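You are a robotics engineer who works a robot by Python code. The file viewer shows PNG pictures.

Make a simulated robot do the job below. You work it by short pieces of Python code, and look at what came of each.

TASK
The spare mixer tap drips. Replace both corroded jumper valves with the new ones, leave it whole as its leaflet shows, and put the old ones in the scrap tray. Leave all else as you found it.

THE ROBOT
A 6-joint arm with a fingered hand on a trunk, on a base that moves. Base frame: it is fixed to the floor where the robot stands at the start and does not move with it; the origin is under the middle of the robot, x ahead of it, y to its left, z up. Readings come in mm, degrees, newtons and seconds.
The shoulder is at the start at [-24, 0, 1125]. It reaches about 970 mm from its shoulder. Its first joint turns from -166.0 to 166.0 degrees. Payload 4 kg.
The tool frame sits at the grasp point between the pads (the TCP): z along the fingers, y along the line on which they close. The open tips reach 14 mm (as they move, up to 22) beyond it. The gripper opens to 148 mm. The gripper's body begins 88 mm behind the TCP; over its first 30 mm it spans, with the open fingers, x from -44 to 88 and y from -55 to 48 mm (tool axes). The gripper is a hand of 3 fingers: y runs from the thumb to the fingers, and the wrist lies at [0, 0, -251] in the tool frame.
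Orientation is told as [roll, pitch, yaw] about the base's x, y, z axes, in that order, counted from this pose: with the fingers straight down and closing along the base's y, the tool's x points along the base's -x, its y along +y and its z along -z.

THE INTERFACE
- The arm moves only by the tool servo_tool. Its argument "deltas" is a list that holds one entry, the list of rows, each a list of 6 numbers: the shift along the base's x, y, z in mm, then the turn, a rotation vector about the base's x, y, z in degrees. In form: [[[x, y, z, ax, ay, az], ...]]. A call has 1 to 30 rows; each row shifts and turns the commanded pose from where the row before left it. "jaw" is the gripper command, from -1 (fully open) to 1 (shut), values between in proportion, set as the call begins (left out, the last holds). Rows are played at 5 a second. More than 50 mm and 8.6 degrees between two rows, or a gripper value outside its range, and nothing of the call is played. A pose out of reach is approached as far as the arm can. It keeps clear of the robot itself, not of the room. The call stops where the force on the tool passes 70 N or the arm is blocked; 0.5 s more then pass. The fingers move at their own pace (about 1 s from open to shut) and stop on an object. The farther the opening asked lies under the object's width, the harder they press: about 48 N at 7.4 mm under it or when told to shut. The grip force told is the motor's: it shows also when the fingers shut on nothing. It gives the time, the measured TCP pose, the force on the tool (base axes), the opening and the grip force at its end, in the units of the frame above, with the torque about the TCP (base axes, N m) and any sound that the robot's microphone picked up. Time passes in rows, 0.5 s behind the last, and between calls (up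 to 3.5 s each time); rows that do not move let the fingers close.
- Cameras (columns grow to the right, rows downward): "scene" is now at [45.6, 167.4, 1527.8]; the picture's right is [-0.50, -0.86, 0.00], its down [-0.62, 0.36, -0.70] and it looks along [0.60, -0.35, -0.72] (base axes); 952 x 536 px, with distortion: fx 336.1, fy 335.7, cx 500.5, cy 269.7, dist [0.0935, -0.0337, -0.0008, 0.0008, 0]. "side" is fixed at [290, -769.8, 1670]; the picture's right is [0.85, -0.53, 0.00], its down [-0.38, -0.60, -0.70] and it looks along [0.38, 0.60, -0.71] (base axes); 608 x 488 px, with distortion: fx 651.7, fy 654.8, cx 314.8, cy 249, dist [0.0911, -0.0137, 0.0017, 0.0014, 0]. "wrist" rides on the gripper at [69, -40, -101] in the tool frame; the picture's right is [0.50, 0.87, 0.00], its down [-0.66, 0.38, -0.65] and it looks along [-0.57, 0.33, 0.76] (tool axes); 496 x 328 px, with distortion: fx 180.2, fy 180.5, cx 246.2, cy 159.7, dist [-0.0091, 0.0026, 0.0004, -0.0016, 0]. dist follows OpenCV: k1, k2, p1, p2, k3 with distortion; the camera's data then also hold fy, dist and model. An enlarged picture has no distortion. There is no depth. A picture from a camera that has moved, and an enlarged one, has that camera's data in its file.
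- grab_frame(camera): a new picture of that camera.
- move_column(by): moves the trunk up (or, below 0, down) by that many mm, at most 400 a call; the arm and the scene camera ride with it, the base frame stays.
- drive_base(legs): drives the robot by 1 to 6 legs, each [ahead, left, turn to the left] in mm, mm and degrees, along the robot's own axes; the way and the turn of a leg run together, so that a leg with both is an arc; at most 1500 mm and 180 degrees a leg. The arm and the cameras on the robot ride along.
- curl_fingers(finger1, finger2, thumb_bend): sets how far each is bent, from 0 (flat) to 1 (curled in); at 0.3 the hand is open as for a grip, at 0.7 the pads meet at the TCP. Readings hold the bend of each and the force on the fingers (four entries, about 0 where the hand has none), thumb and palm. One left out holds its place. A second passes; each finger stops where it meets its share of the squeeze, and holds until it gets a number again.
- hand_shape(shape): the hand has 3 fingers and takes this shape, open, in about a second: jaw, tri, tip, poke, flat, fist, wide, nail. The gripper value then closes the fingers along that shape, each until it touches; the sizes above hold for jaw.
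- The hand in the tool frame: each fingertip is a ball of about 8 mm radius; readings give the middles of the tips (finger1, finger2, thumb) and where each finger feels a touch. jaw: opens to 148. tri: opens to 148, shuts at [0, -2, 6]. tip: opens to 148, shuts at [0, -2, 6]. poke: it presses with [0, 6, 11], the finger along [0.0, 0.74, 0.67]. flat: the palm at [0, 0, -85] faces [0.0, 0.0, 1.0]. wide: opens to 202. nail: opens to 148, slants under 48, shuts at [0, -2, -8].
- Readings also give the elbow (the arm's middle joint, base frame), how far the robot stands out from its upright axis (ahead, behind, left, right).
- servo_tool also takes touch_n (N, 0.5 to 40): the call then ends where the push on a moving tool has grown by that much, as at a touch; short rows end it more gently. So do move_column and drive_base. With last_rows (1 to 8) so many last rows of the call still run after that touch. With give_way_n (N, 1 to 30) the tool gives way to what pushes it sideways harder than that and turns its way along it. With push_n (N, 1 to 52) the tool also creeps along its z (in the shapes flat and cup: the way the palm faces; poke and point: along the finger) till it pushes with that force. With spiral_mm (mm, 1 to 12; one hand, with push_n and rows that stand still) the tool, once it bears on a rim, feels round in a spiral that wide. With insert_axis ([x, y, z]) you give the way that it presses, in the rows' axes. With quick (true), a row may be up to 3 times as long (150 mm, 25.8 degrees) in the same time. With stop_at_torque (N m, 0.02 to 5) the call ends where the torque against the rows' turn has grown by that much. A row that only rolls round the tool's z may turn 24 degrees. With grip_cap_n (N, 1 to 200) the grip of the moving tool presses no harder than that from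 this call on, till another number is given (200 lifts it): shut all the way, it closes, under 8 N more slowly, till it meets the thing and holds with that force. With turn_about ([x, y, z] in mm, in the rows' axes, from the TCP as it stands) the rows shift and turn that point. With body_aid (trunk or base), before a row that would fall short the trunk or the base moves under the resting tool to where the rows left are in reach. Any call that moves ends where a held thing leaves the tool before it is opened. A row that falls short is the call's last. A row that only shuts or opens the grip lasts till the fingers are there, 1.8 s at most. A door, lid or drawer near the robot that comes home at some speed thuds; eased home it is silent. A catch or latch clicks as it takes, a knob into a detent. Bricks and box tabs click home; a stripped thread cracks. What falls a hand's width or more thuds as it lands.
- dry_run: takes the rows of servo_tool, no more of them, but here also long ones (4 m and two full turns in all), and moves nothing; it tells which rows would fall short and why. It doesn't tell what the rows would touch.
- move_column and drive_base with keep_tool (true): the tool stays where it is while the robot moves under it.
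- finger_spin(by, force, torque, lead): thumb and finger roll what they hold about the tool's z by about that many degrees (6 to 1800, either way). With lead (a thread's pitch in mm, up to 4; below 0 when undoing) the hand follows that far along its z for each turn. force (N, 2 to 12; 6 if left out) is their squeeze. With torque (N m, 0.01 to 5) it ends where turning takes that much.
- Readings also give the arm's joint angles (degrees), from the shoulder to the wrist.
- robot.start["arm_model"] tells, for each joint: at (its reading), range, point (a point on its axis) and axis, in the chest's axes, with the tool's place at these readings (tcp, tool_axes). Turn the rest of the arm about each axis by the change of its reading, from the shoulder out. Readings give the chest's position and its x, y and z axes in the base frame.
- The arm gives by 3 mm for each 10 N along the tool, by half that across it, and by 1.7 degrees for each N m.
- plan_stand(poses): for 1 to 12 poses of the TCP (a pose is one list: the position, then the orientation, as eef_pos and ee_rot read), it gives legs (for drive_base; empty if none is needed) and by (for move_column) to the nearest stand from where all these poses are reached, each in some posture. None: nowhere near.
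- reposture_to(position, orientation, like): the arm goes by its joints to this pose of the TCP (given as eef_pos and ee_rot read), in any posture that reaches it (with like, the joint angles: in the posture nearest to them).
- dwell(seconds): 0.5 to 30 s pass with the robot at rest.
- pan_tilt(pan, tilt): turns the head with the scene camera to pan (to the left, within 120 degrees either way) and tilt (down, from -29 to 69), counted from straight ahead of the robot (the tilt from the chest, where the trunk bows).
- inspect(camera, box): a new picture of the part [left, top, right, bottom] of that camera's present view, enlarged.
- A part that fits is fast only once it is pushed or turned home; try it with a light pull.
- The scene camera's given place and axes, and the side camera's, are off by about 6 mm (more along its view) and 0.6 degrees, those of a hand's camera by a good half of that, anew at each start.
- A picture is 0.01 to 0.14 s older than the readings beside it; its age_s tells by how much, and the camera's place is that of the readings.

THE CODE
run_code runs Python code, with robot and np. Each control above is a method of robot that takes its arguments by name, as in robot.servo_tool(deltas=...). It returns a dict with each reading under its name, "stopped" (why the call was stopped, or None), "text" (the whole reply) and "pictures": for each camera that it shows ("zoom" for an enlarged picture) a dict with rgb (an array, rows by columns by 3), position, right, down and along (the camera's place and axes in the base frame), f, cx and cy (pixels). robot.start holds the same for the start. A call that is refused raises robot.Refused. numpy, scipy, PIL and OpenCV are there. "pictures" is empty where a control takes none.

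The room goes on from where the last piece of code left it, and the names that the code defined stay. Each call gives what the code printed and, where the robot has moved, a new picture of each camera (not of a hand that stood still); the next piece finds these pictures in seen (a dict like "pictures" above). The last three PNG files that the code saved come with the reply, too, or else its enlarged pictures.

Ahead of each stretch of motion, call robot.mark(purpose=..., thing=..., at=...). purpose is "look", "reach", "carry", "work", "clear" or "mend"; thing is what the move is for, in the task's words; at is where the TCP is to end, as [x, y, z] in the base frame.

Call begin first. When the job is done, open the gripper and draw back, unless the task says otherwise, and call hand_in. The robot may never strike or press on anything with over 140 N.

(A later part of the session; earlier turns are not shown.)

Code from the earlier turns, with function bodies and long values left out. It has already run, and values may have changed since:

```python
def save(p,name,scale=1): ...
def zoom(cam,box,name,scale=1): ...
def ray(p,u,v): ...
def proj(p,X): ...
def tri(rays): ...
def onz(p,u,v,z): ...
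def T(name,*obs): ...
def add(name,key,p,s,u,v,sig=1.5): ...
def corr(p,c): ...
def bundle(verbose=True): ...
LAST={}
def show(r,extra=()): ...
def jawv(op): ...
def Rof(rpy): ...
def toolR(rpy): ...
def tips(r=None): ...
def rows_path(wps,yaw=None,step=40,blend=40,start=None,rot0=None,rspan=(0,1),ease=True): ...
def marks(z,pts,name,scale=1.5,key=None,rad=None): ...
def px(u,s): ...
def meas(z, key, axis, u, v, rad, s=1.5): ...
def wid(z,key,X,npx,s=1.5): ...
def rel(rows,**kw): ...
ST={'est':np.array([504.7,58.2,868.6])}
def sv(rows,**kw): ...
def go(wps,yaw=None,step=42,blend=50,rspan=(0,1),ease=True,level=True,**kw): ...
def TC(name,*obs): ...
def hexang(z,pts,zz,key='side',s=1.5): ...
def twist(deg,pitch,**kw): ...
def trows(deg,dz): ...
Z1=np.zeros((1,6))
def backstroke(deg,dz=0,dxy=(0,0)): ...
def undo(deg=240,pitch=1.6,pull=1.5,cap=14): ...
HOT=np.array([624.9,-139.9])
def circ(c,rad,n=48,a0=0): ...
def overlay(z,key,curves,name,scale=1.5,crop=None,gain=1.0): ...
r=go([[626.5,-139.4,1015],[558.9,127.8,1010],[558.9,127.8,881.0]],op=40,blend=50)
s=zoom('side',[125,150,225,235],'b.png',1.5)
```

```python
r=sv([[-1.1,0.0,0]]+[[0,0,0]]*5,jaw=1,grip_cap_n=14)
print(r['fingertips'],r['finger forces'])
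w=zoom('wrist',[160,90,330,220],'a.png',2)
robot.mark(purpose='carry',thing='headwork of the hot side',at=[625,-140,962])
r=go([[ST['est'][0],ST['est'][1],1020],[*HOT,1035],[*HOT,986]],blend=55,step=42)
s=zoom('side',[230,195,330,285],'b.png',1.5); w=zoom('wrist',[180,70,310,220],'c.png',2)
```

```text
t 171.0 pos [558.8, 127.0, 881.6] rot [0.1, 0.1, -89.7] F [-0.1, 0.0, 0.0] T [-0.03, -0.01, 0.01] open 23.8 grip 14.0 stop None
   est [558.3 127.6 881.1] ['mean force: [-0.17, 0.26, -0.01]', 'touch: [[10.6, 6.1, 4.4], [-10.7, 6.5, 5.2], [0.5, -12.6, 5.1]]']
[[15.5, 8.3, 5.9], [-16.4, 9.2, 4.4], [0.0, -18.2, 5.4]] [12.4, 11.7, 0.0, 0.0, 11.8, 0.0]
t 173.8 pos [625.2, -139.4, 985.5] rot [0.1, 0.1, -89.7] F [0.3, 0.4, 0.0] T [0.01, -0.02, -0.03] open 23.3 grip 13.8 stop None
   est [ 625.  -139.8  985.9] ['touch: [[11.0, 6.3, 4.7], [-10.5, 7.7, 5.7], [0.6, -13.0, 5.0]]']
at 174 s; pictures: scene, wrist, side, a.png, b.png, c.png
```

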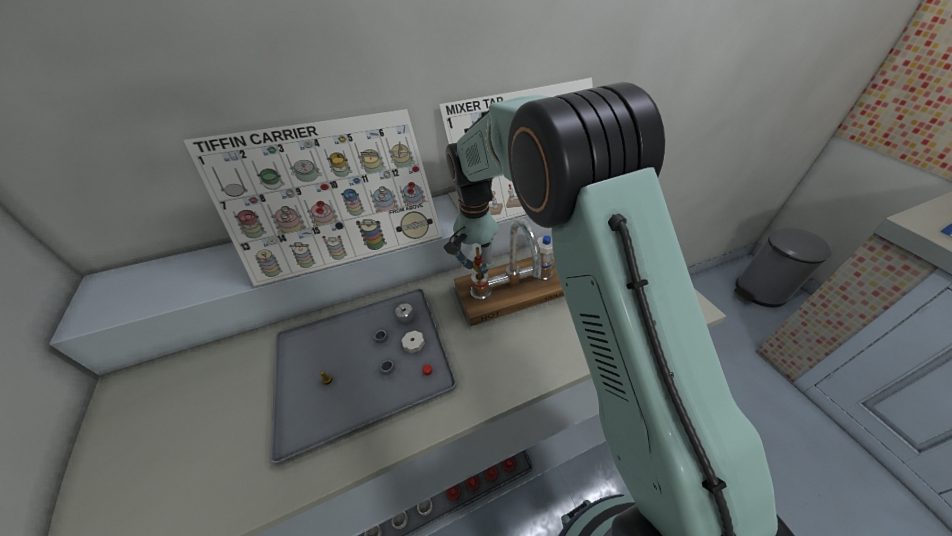

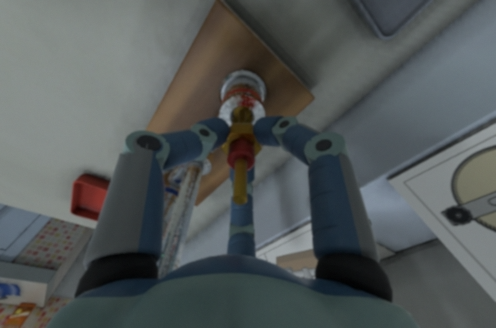

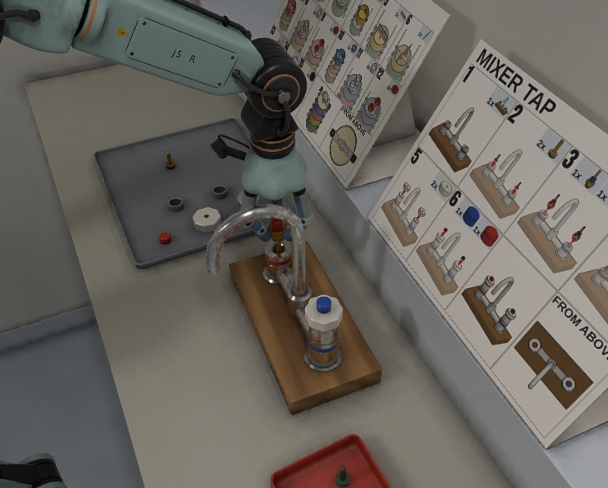

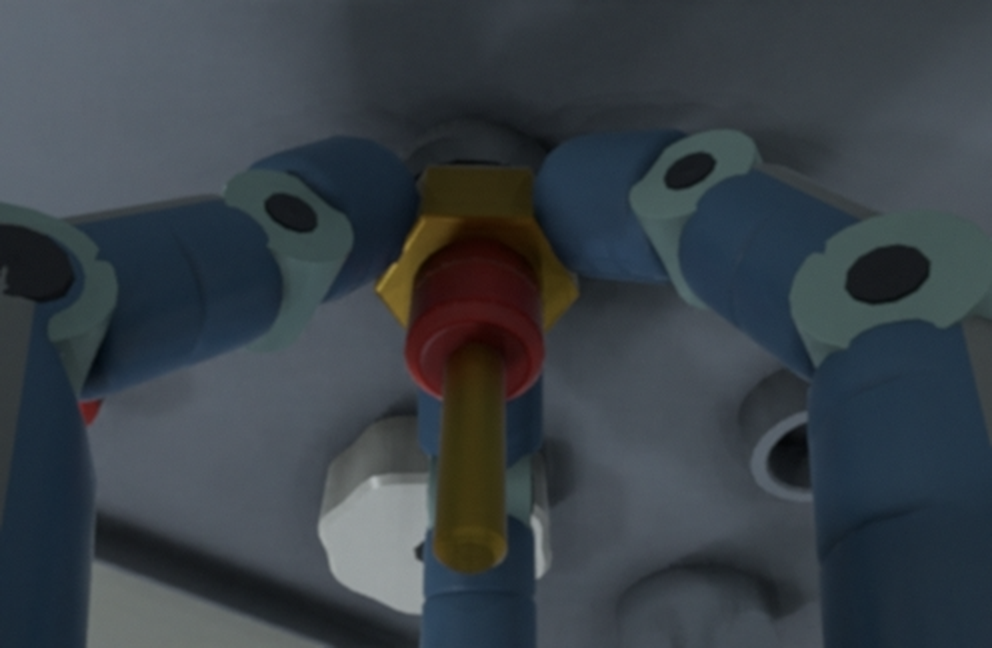

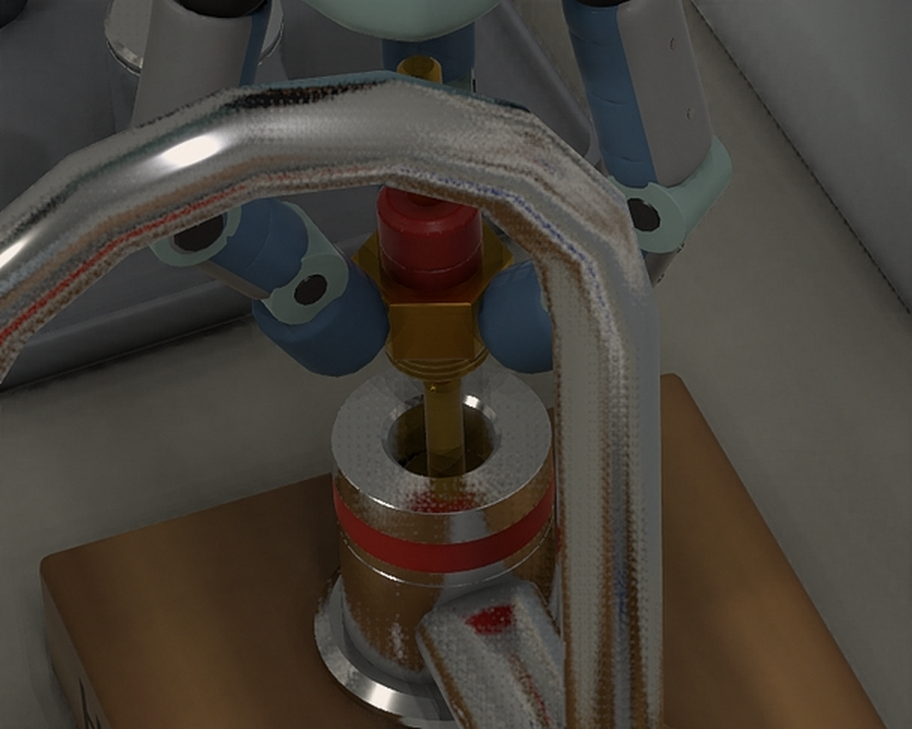

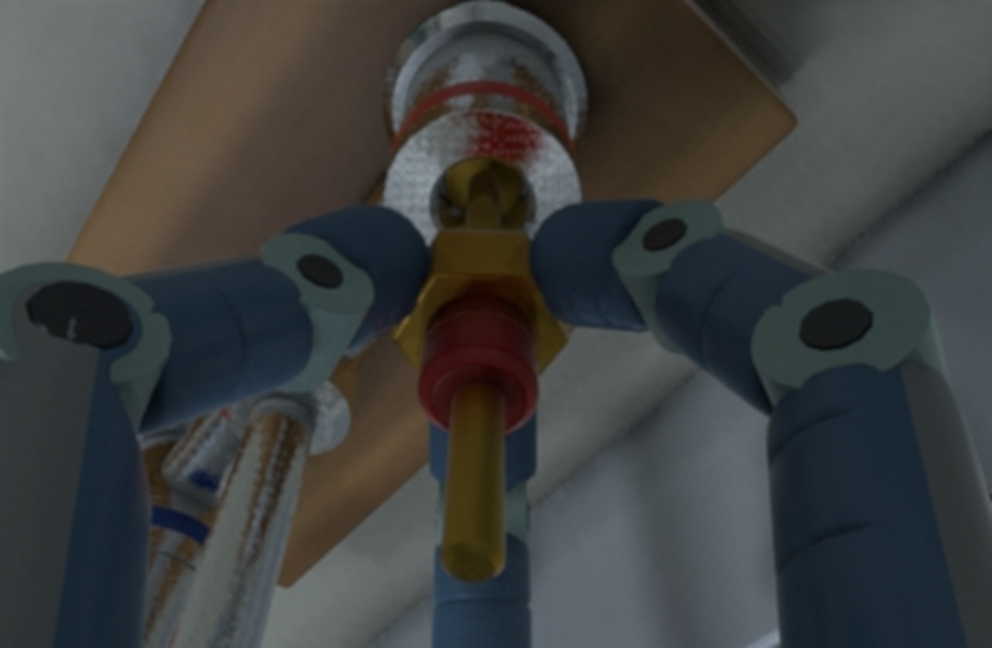

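```python
r=sv([[0.3,-0.2,-1.5],[0,0,-2]]+[[0,0,-2]]*7+[[0,0,-1]]*10,touch_n=3)
print(r['fingertips'],r['finger forces'])
s=zoom('side',[230,195,330,285],'b.png',1.5); w=zoom('wrist',[160,90,330,220],'c.png',2)
```

```text
t 178.5 pos [624.1, -139.1, 960.9] rot [0.0, 0.0, -89.9] F [-0.3, -0.3, 0.0] T [0.01, 0.04, -0.07] open 23.7 grip 13.5 stop stopped in row 19: the force on the tool changed by as much as was asked; the commanded pose now lies on the row's line, as far along as the tool got
   est [ 624.1 -139.1  960.9] ['touch: [[11.0, 6.5, 5.3], [-11.3, 7.2, 5.2], [0.3, -12.7, 5.3]]']
[[15.5, 8.3, 5.9], [-16.4, 9.2, 4.4], [0.0, -18.2, 5.4]] [12.9, 12.1, 0.0, 0.0, 12.5, 0.1]
at 178 s; pictures: scene, wrist, side, b.png, c.png
```

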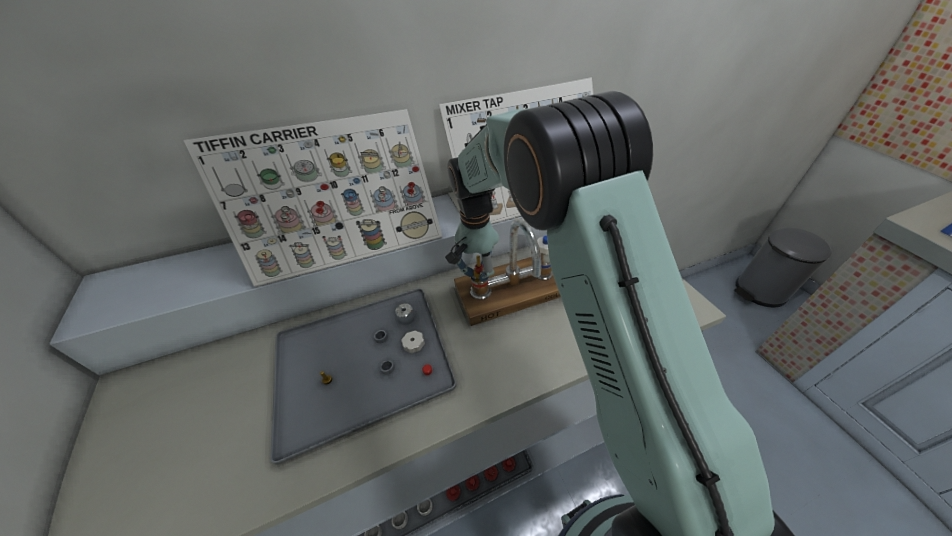

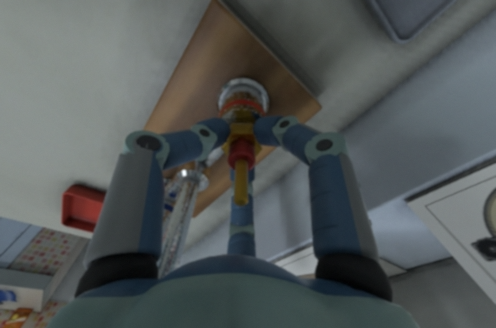

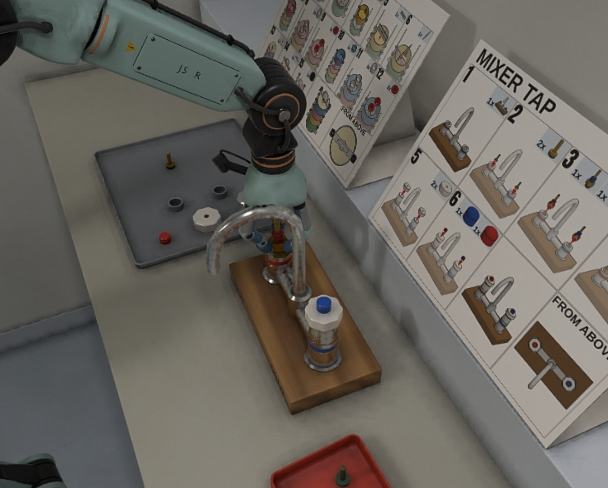

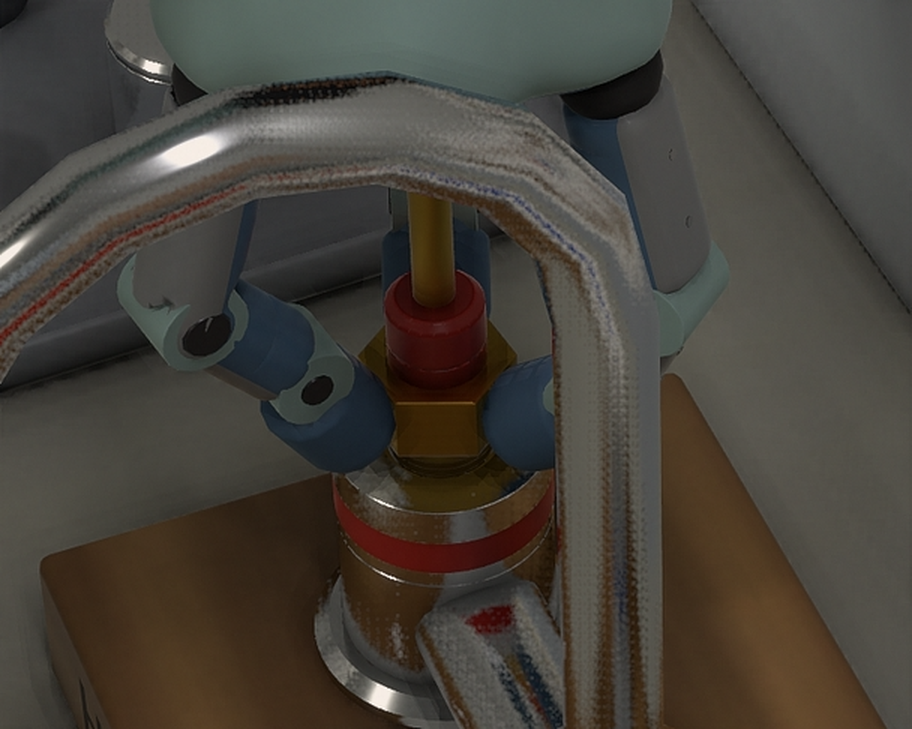

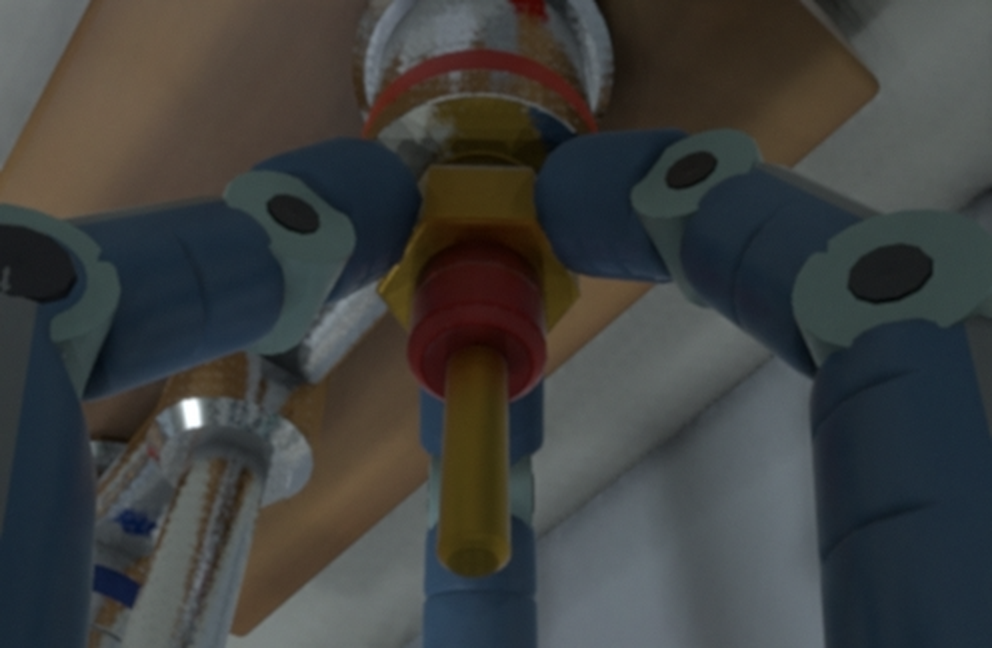

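```python
ST['est'][:2]=[625.0,-139.8]
robot.mark(purpose='work',thing='headwork of the hot side',at=[625,-140,955])
r=sv(trows(84,-0.5),stop_at_torque=0.15)
r=sv(np.r_[trows(-240,-1.3),Z1,Z1],stop_at_torque=0.15); print(r['fingertips'],r['finger forces'],r['joint angles'])
s=zoom('side',[230,195,330,285],'b.png',1.5); w=zoom('wrist',[160,90,330,220],'c.png',2)
```

```text
t 179.4 pos [625.5, -142.3, 960.4] rot [0.1, 0.1, -68.5] F [2.0, -7.7, 0.0] T [0.09, 0.01, -0.04] open 24.5 grip 13.9 stop stopped in row 3: the torque grew by the amount asked; the commanded pose is now the measured one
   est [ 625.1 -140.6  960.4] ['touch: [[13.1, 8.1, 5.4], [-10.8, 5.7, 5.3], [-0.6, -13.9, 4.4]]']
t 181.9 pos [625.1, -140.7, 959.4] rot [0.0, -0.9, 88.5] F [1.3, 1.0, 0.5] T [0.05, -0.06, 0.01] open 24.2 grip 13.7 stop None
   est [ 625.1 -140.6  959.2] ['touch: [[10.3, 5.2, 5.1], [-13.1, 5.8, 4.5], [-0.3, -13.6, 4.6]]']
[[15.2, 7.9, 5.8], [-17.2, 8.4, 4.9], [0.5, -18.4, 4.7]] [10.7, 13.7, 0.0, 0.1, 13.9, 0.0] [7.6, 33.7, 0.0, 84.5, 2.3, 54.3, 172.6]
at 182 s; pictures: scene, wrist, side, b.png, c.png
```

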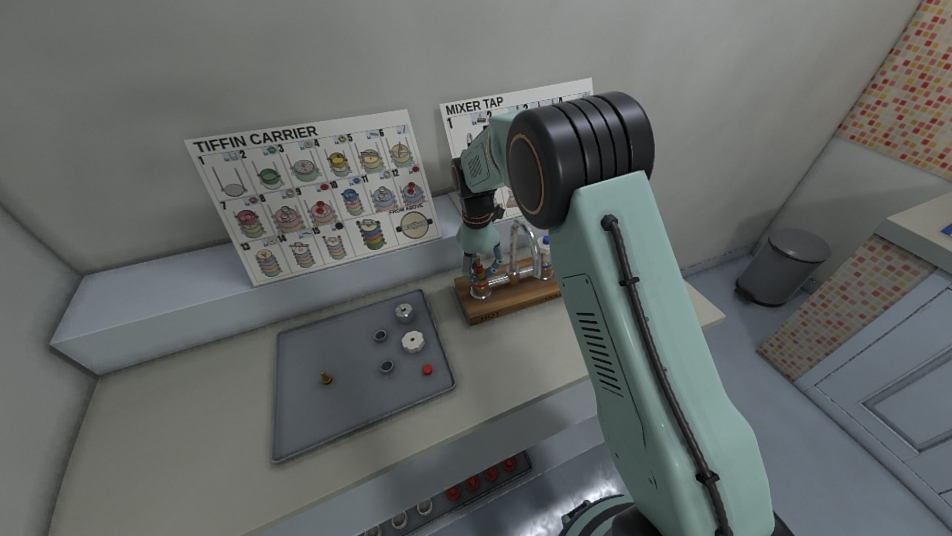

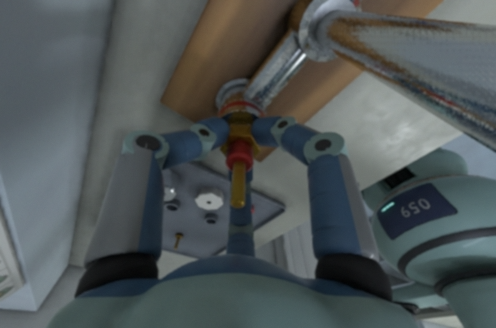

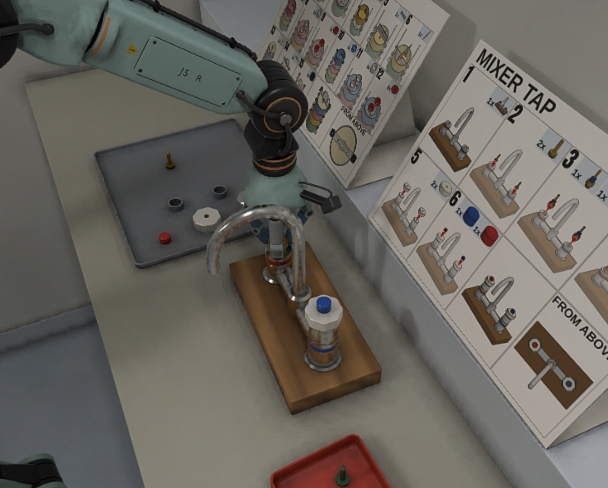

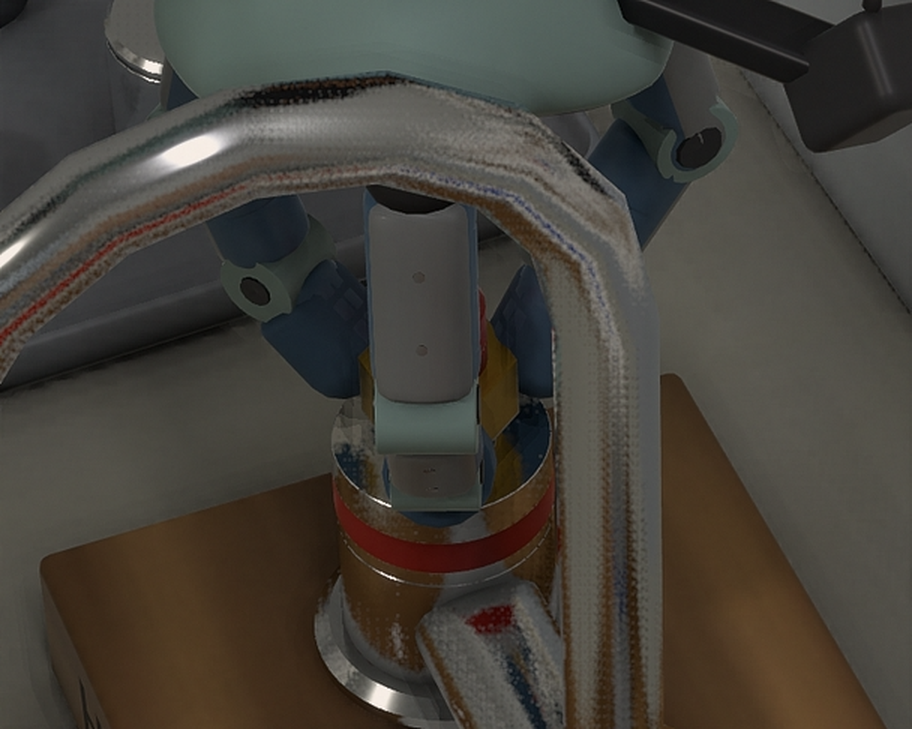

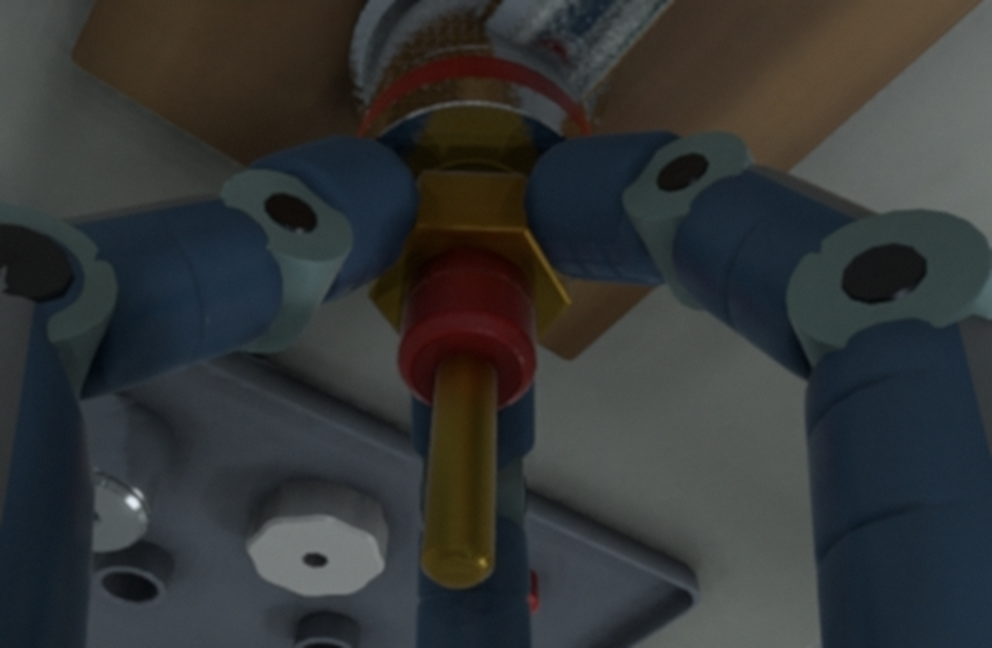

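```python
print(LAST['text'])
rr=robot.dry_run(deltas=[[[0,0,0,0,0,60]]]); print(rr['text'])
c=zoom('scene',[430,235,540,305],'a.png',1.5)
```

```text
time: 181.9
eef_pos: [625.1, -140.7, 959.4]
ee_rot: [0.0, -0.9, 88.5]
ft_force: [1.3, 1.0, 0.5]
ft_torque: [0.05, -0.06, 0.01]
opening: 24.2
finger_force: 13.7
shape: tip
bend: [0.66, 0.64, 0.63]
finger forces: [10.7, 13.7, 0.0, 0.1, 13.9, 0.0]
fingertips: [[15.2, 7.9, 5.8], [-17.2, 8.4, 4.9], [0.5, -18.4, 4.7]]
touch: [[10.3, 5.2, 5.1], [-13.1, 5.8, 4.5], [-0.3, -13.6, 4.6]]
joint angles: [7.6, 33.7, 0.0, 84.5, 2.3, 54.3, 172.6]
elbow: [324.7, -101.5, 1382.7]
out of reach, approached as far as the arm can: row 10 (row 10: joint 6 at its end (1 is at the shoulder); short by 2.0 mm and 5.0 degrees)
joints allow a turn about the tool's z of: [0.0, -340.0]
trunk travel left (down, up): [-275.0, 42.0]
robot x, y, heading: [74.4, -68.6, 0.0]
stands out: [613.0, 278.0, 360.0, 260.0]
chest position: [20.7, -69.4, 1128.9]
chest axes: [[0.9912, 0.0001, -0.1325], [-0.0001, 1.0, 0.0], [0.1325, 0.0, 0.9912]]
head pan, tilt: [-30.2, 45.7]
every row is in reach
fingertips at the last pose, as now bent (base frame): [[632.0, -156.0, 954.0], [605.0, -139.0, 955.0], [633.0, -125.0, 954.0]]
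at 182 s; pictures: scene, wrist, side, a.png
```

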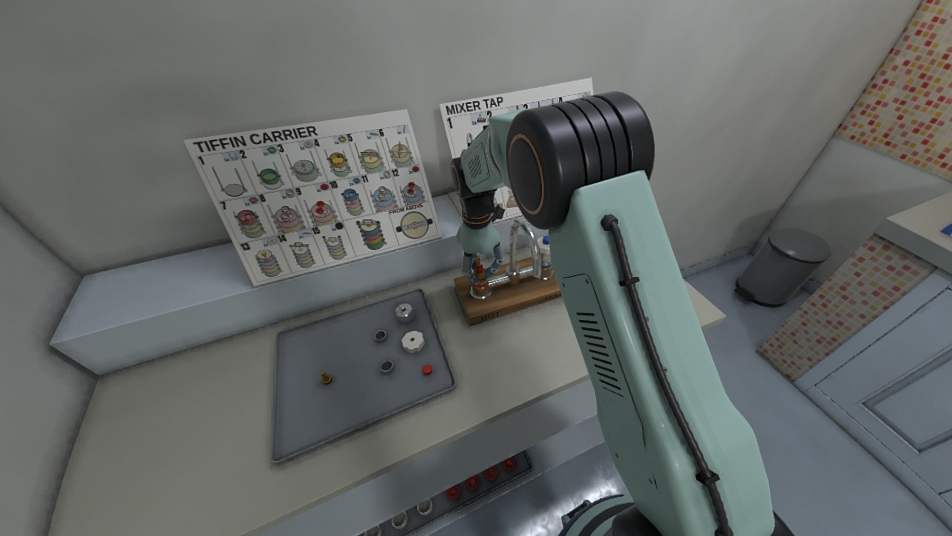

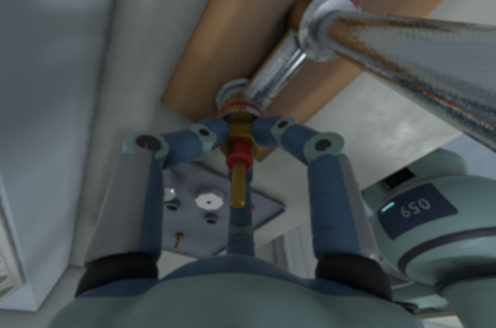

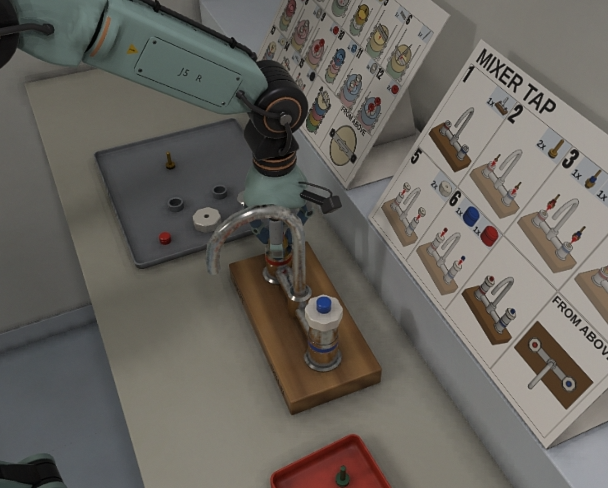

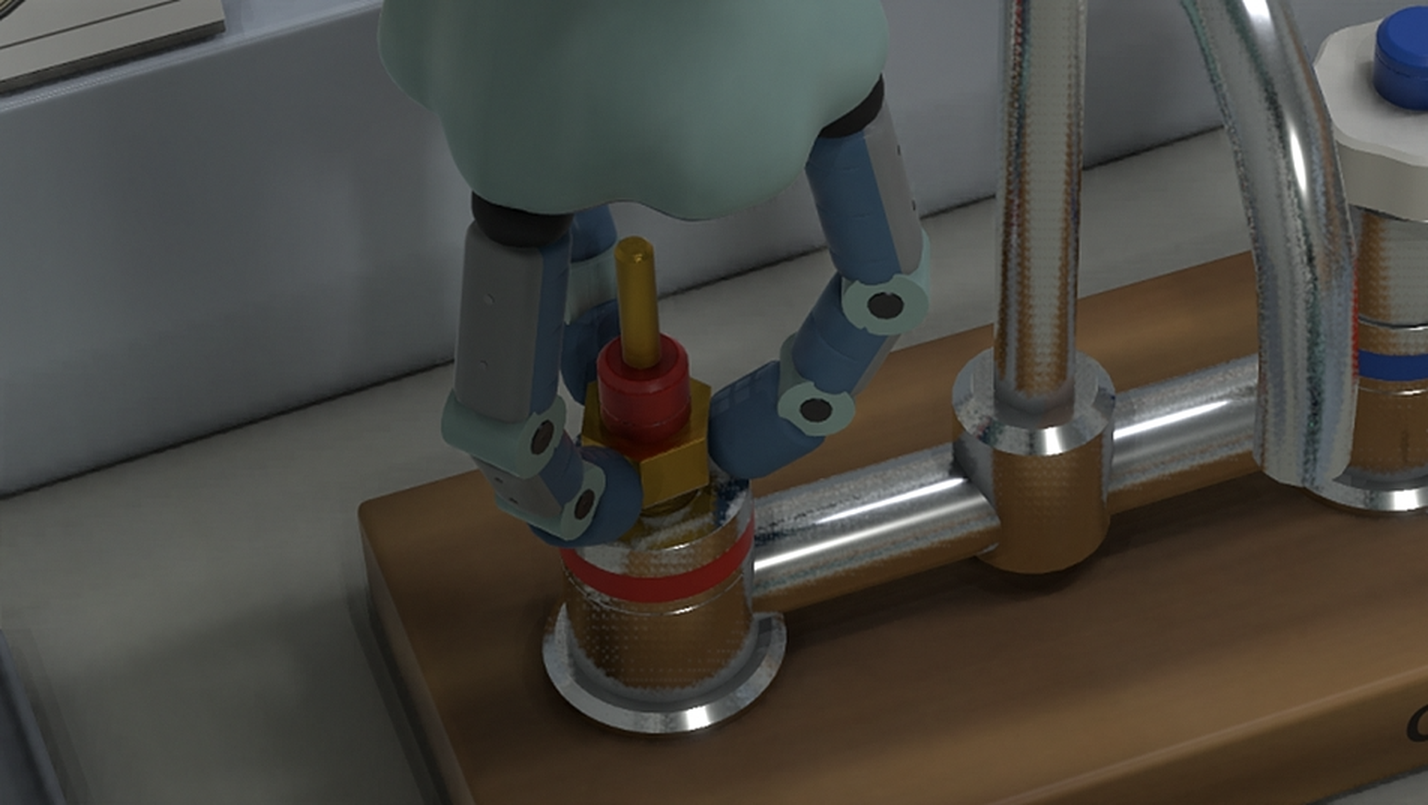

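```python
rows=np.r_[Z1,[[0.3,0.3,0.3,-0.9,0.02,0]],trows(240,0)]
r=sv(rows,op=36)
s=zoom('side',[230,195,330,285],'b.png',1.5); w=zoom('wrist',[160,90,330,220],'c.png',2); c=zoom('scene',[430,235,540,305],'a.png',1.5)
```

```text
t 185.7 pos [625.1, -140.9, 959.3] rot [0.0, 0.0, -31.5] F [0.6, -0.7, 0.5] T [0.02, 0.02, 0.02] open 37.3 grip 0.1 stop None
   est [ 625.3 -140.5  959.4] []
at 186 s; pictures: scene, wrist, side, b.png, c.png, a.png
```

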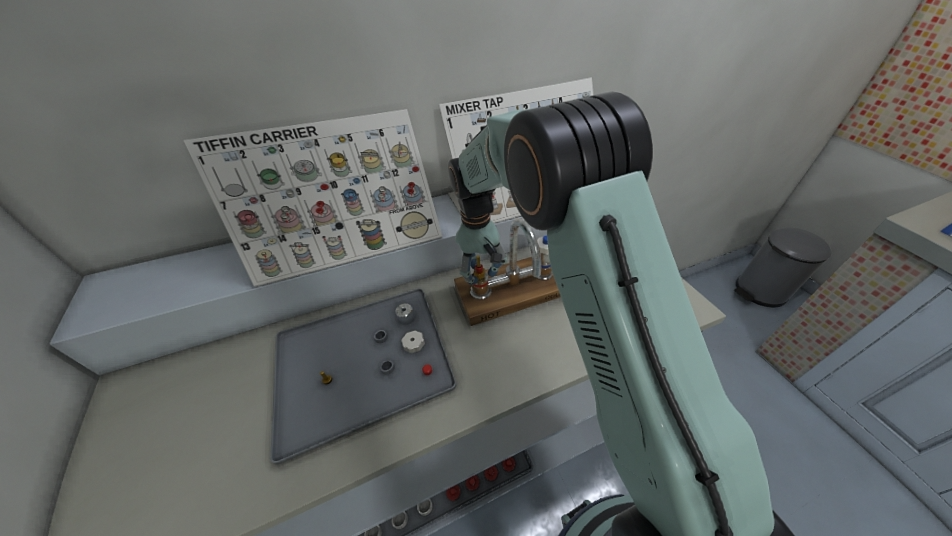

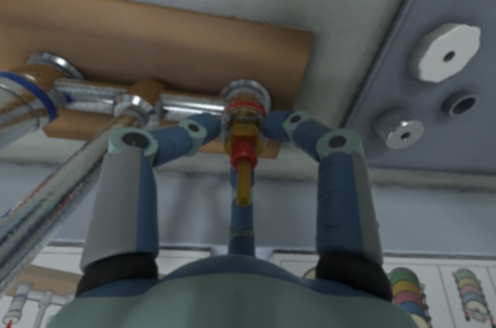

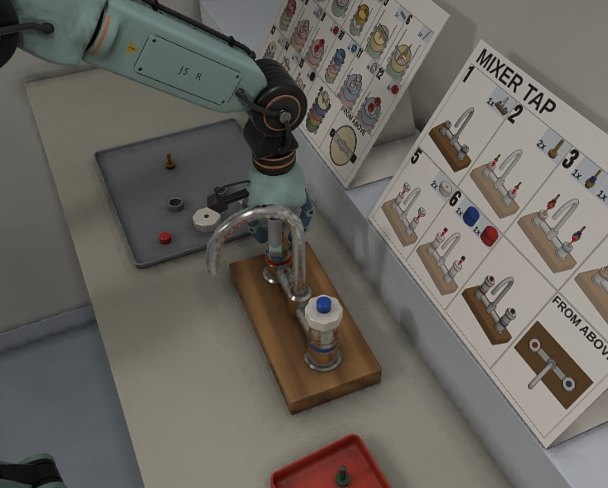

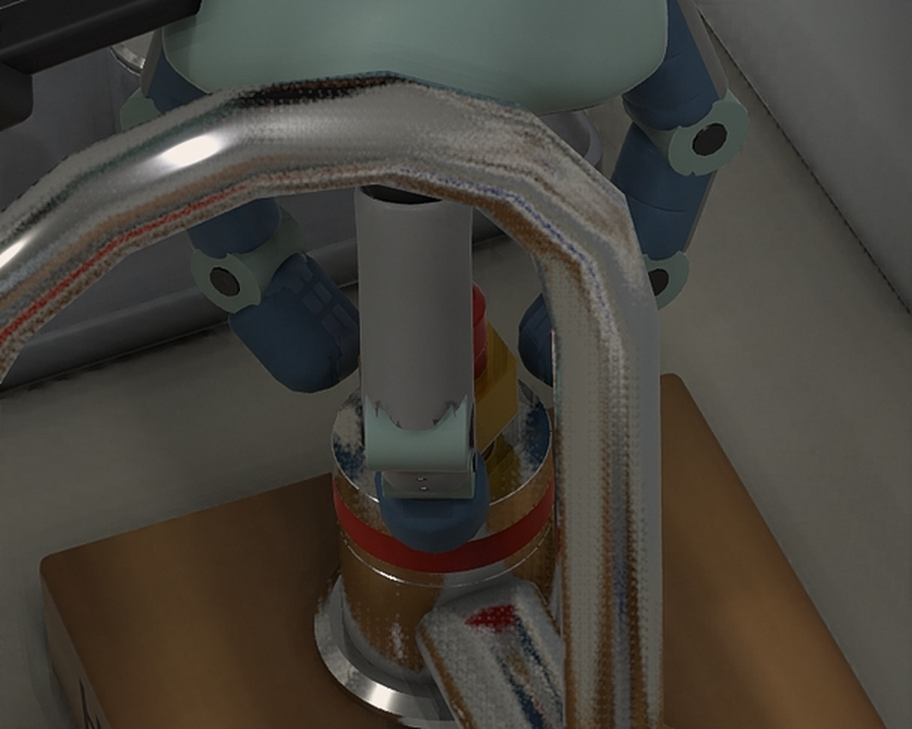

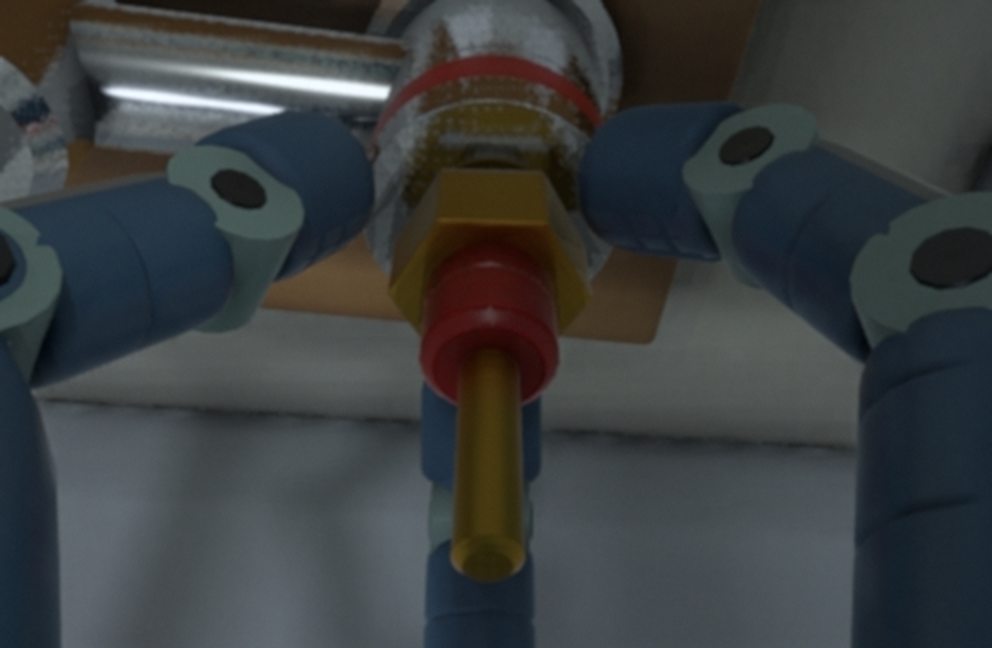

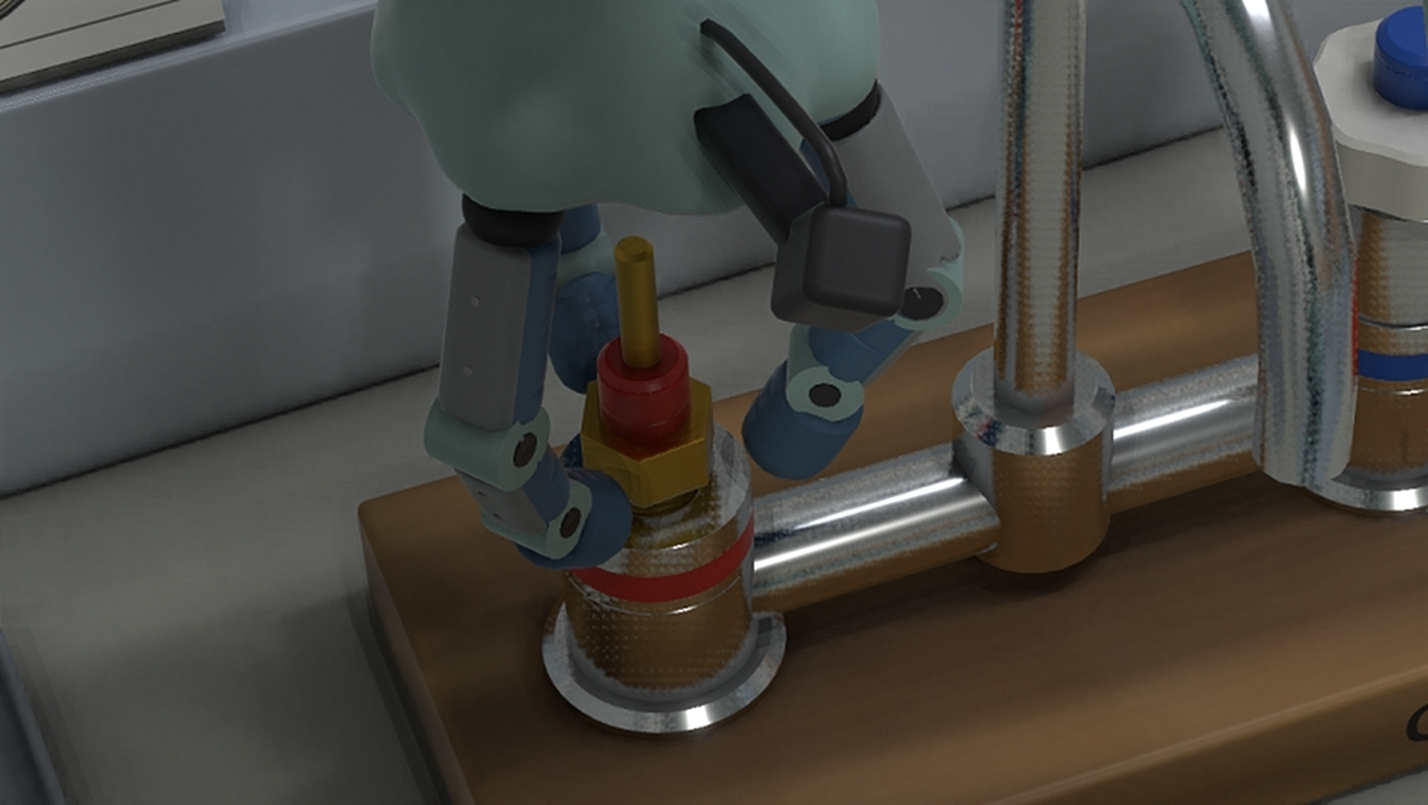

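```python
def doup(deg=240,pitch=1.814,cap=14,lim=0.2,pre=(0,0,0)):
    rows=np.r_[[[*pre,0,0,0]],Z1,trows(-deg,-deg/360*pitch),Z1,Z1,Z1]
    r=sv(rows,jaw=1,grip_cap_n=cap,stop_at_torque=lim); print(r['fingertips'],r['finger forces'],r['joint angles'][-1]); return r
r=doup(222,pre=(0,1.3,1.5))
IN=203+222
c=zoom('scene',[430,235,540,305],'a.png',1.5); w=zoom('wrist',[160,90,330,220],'c.png',2)
```

```text
t 189.0 pos [624.3, -138.8, 960.1] rot [-0.2, -0.2, 106.7] F [1.4, -0.8, -0.3] T [0.03, -0.03, 0.01] open 22.4 grip 9.1 stop None
   est [ 625.  -139.1  959.9] ['mean force: [1.41, 0.71, -0.11]', 'touch: [[11.1, 6.6, 4.7], [-12.1, 5.8, 5.2], [-0.2, -12.7, 5.6]]']
[[15.9, 8.7, 5.6], [-16.2, 9.5, 6.2], [-0.9, -19.3, 6.3]] [8.4, 9.8, 0.1, 0.0, 10.0, 0.1] 155.3
at 189 s; pictures: scene, wrist, side, a.png, c.png
```

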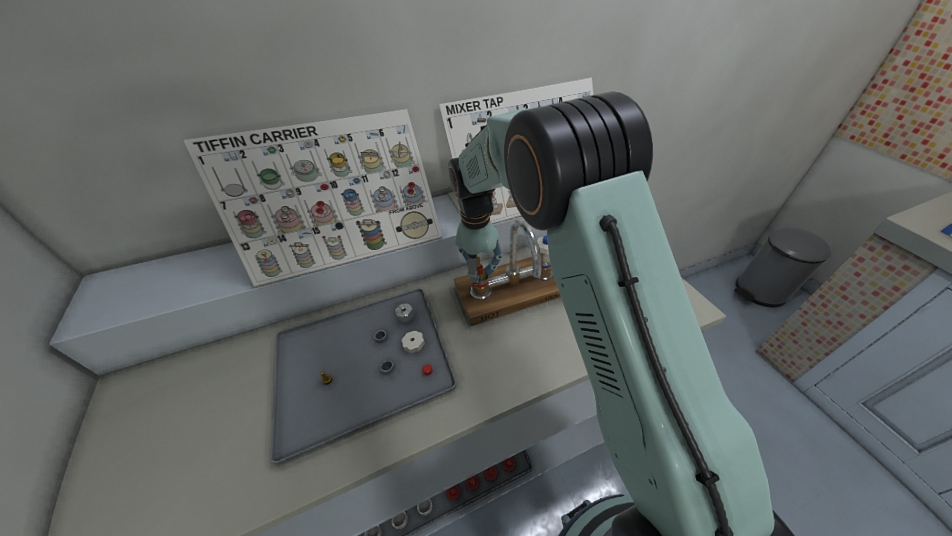

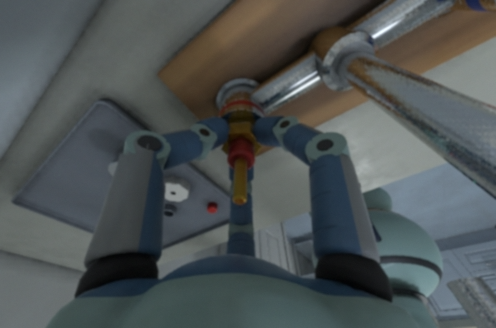

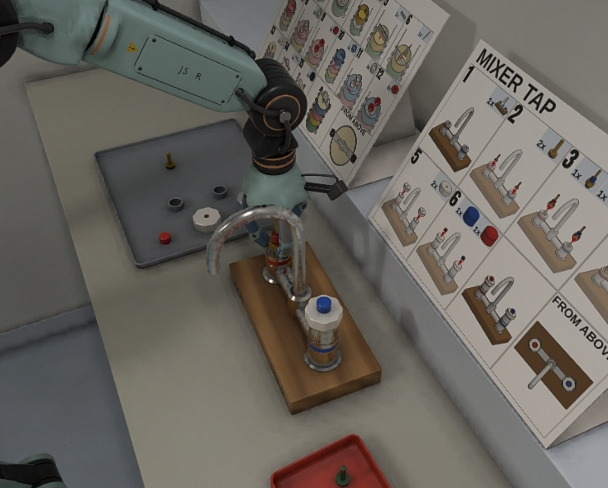

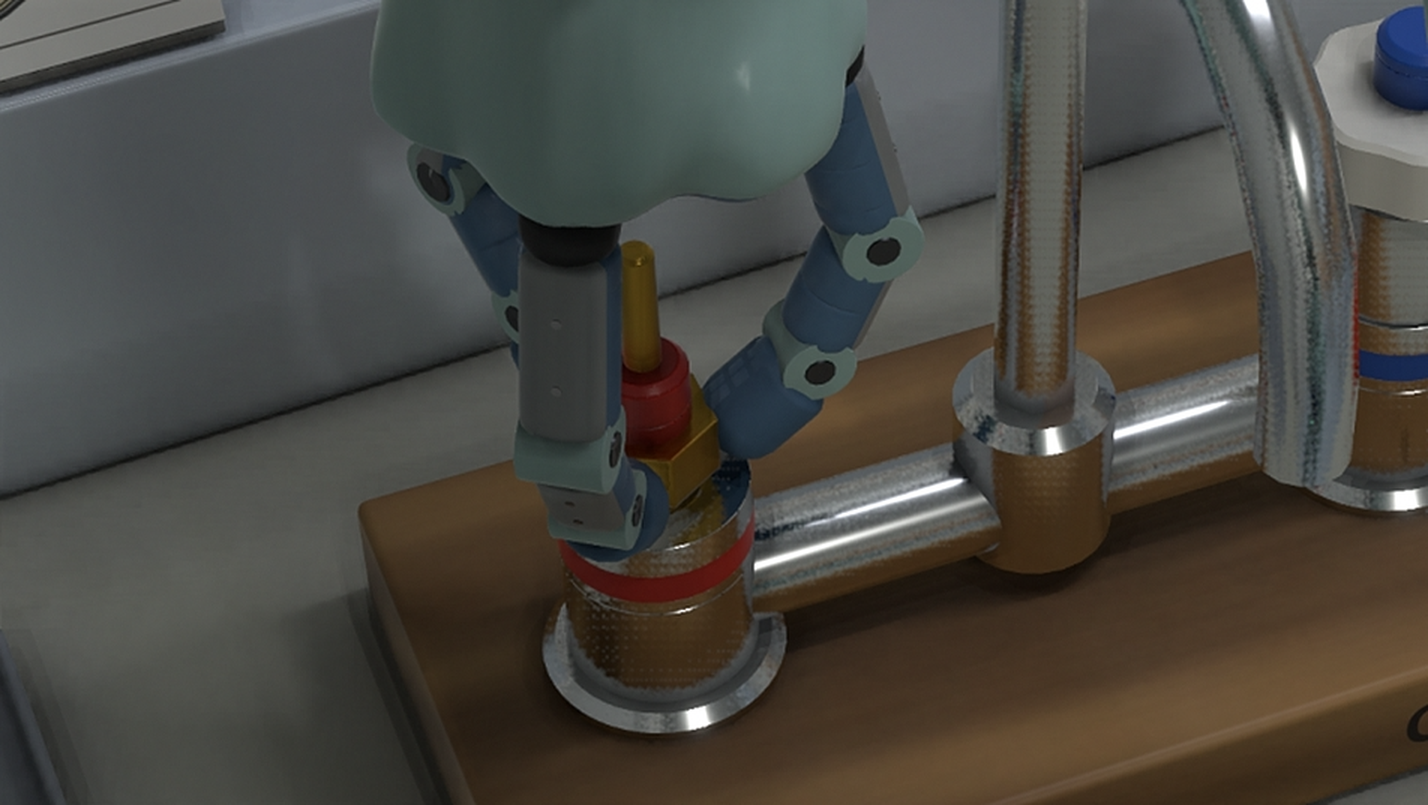

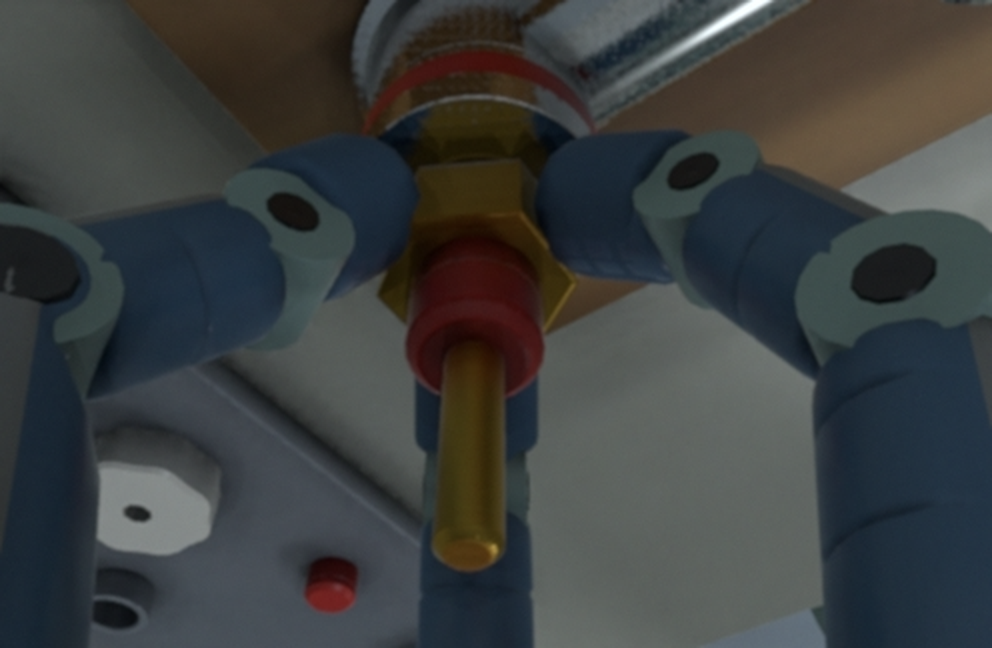

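```python
for i in range(3):
    r=backstroke(244 if i==0 else 240,0.3 if i==0 else 0,(0.3,-0.3) if i==0 else (0,0))
    rows=np.r_[Z1,trows(-240,-1.21),Z1,Z1,Z1]
    r=sv(rows,jaw=1,grip_cap_n=14,stop_at_torque=0.2); print(r['fingertips'],r['finger forces'],r['joint angles'][-1])
    if r['stopped'] or max(abs(np.array(r['mean force'])))>4: break
    IN+=240
print(IN)
c=zoom('scene',[430,235,540,305],'a.png',1.5); s=zoom('side',[230,195,330,285],'b.png',1.5); w=zoom('wrist',[160,90,330,220],'c.png',2)
```

```text
t 192.7 pos [624.0, -138.9, 960.6] rot [0.0, 0.0, -9.2] F [-0.3, 0.3, 0.3] T [0.01, 0.01, 0.04] open 36.5 grip 0.1 stop None
   est [ 624.9 -139.2  960.3] []
t 196.4 pos [624.7, -139.7, 958.8] rot [-0.1, 0.0, 110.3] F [0.4, 2.9, 1.3] T [0.04, 0.01, 0.06] open 20.7 grip 13.8 stop None
   est [ 624.9 -139.4  959. ] ['mean force: [1.01, 2.5, -0.08]', 'touch: [[11.3, 5.2, 5.1], [-12.3, 7.0, 6.2], [0.0, -12.6, 5.6]]']
[[16.4, 8.5, 4.8], [-16.0, 8.4, 6.1], [-0.4, -18.3, 6.1]] [11.4, 13.9, 0.0, 0.0, 13.9, 0.0] 151.9
t 200.1 pos [624.3, -140.0, 958.9] rot [0.1, 0.0, -9.4] F [0.0, 0.0, 0.0] T [0.0, -0.04, 0.0] open 37.1 grip 0.1 stop None
   est [ 624.7 -139.6  959. ] []
t 204.4 pos [624.6, -141.2, 957.4] rot [-0.1, 0.0, 110.4] F [0.9, -0.5, -0.3] T [-0.02, 0.03, 0.02] open 23.0 grip 9.6 stop None
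   est [ 624.7 -140.   957.7] ['mean force: [1.14, 1.22, 0.05]', 'touch: [[11.1, 6.9, 5.0], [-12.5, 7.1, 5.7], [0.2, -13.5, 5.0]]']
[[16.1, 9.4, 5.2], [-16.8, 9.1, 6.2], [-0.2, -17.1, 4.6]] [8.6, 9.5, 0.0, 0.0, 8.6, 0.0] 151.6
t 208.1 pos [624.1, -141.6, 957.9] rot [0.0, -0.1, -9.2] F [0.0, 0.4, 1.3] T [0.02, 0.02, -0.01] open 36.4 grip 0.0 stop None
   est [ 624.5 -140.5  957.7] []
t 212.5 pos [624.5, -139.3, 956.2] rot [-0.2, -0.1, 110.6] F [0.6, -0.6, -0.2] T [0.03, 0.01, 0.03] open 22.5 grip 9.8 stop None
   est [ 624.5 -140.2  956.4] ['mean force: [1.66, -0.5, 0.14]', 'touch: [[11.1, 6.3, 5.2], [-11.8, 6.5, 6.1], [0.0, -13.3, 6.0]]']
[[15.9, 9.1, 4.9], [-15.3, 8.7, 5.4], [-0.2, -19.0, 5.8]] [8.0, 9.2, 0.0, 0.0, 9.0, 0.0] 151.3
1145
at 213 s; pictures: scene, wrist, side, a.png, b.png, c.png
```

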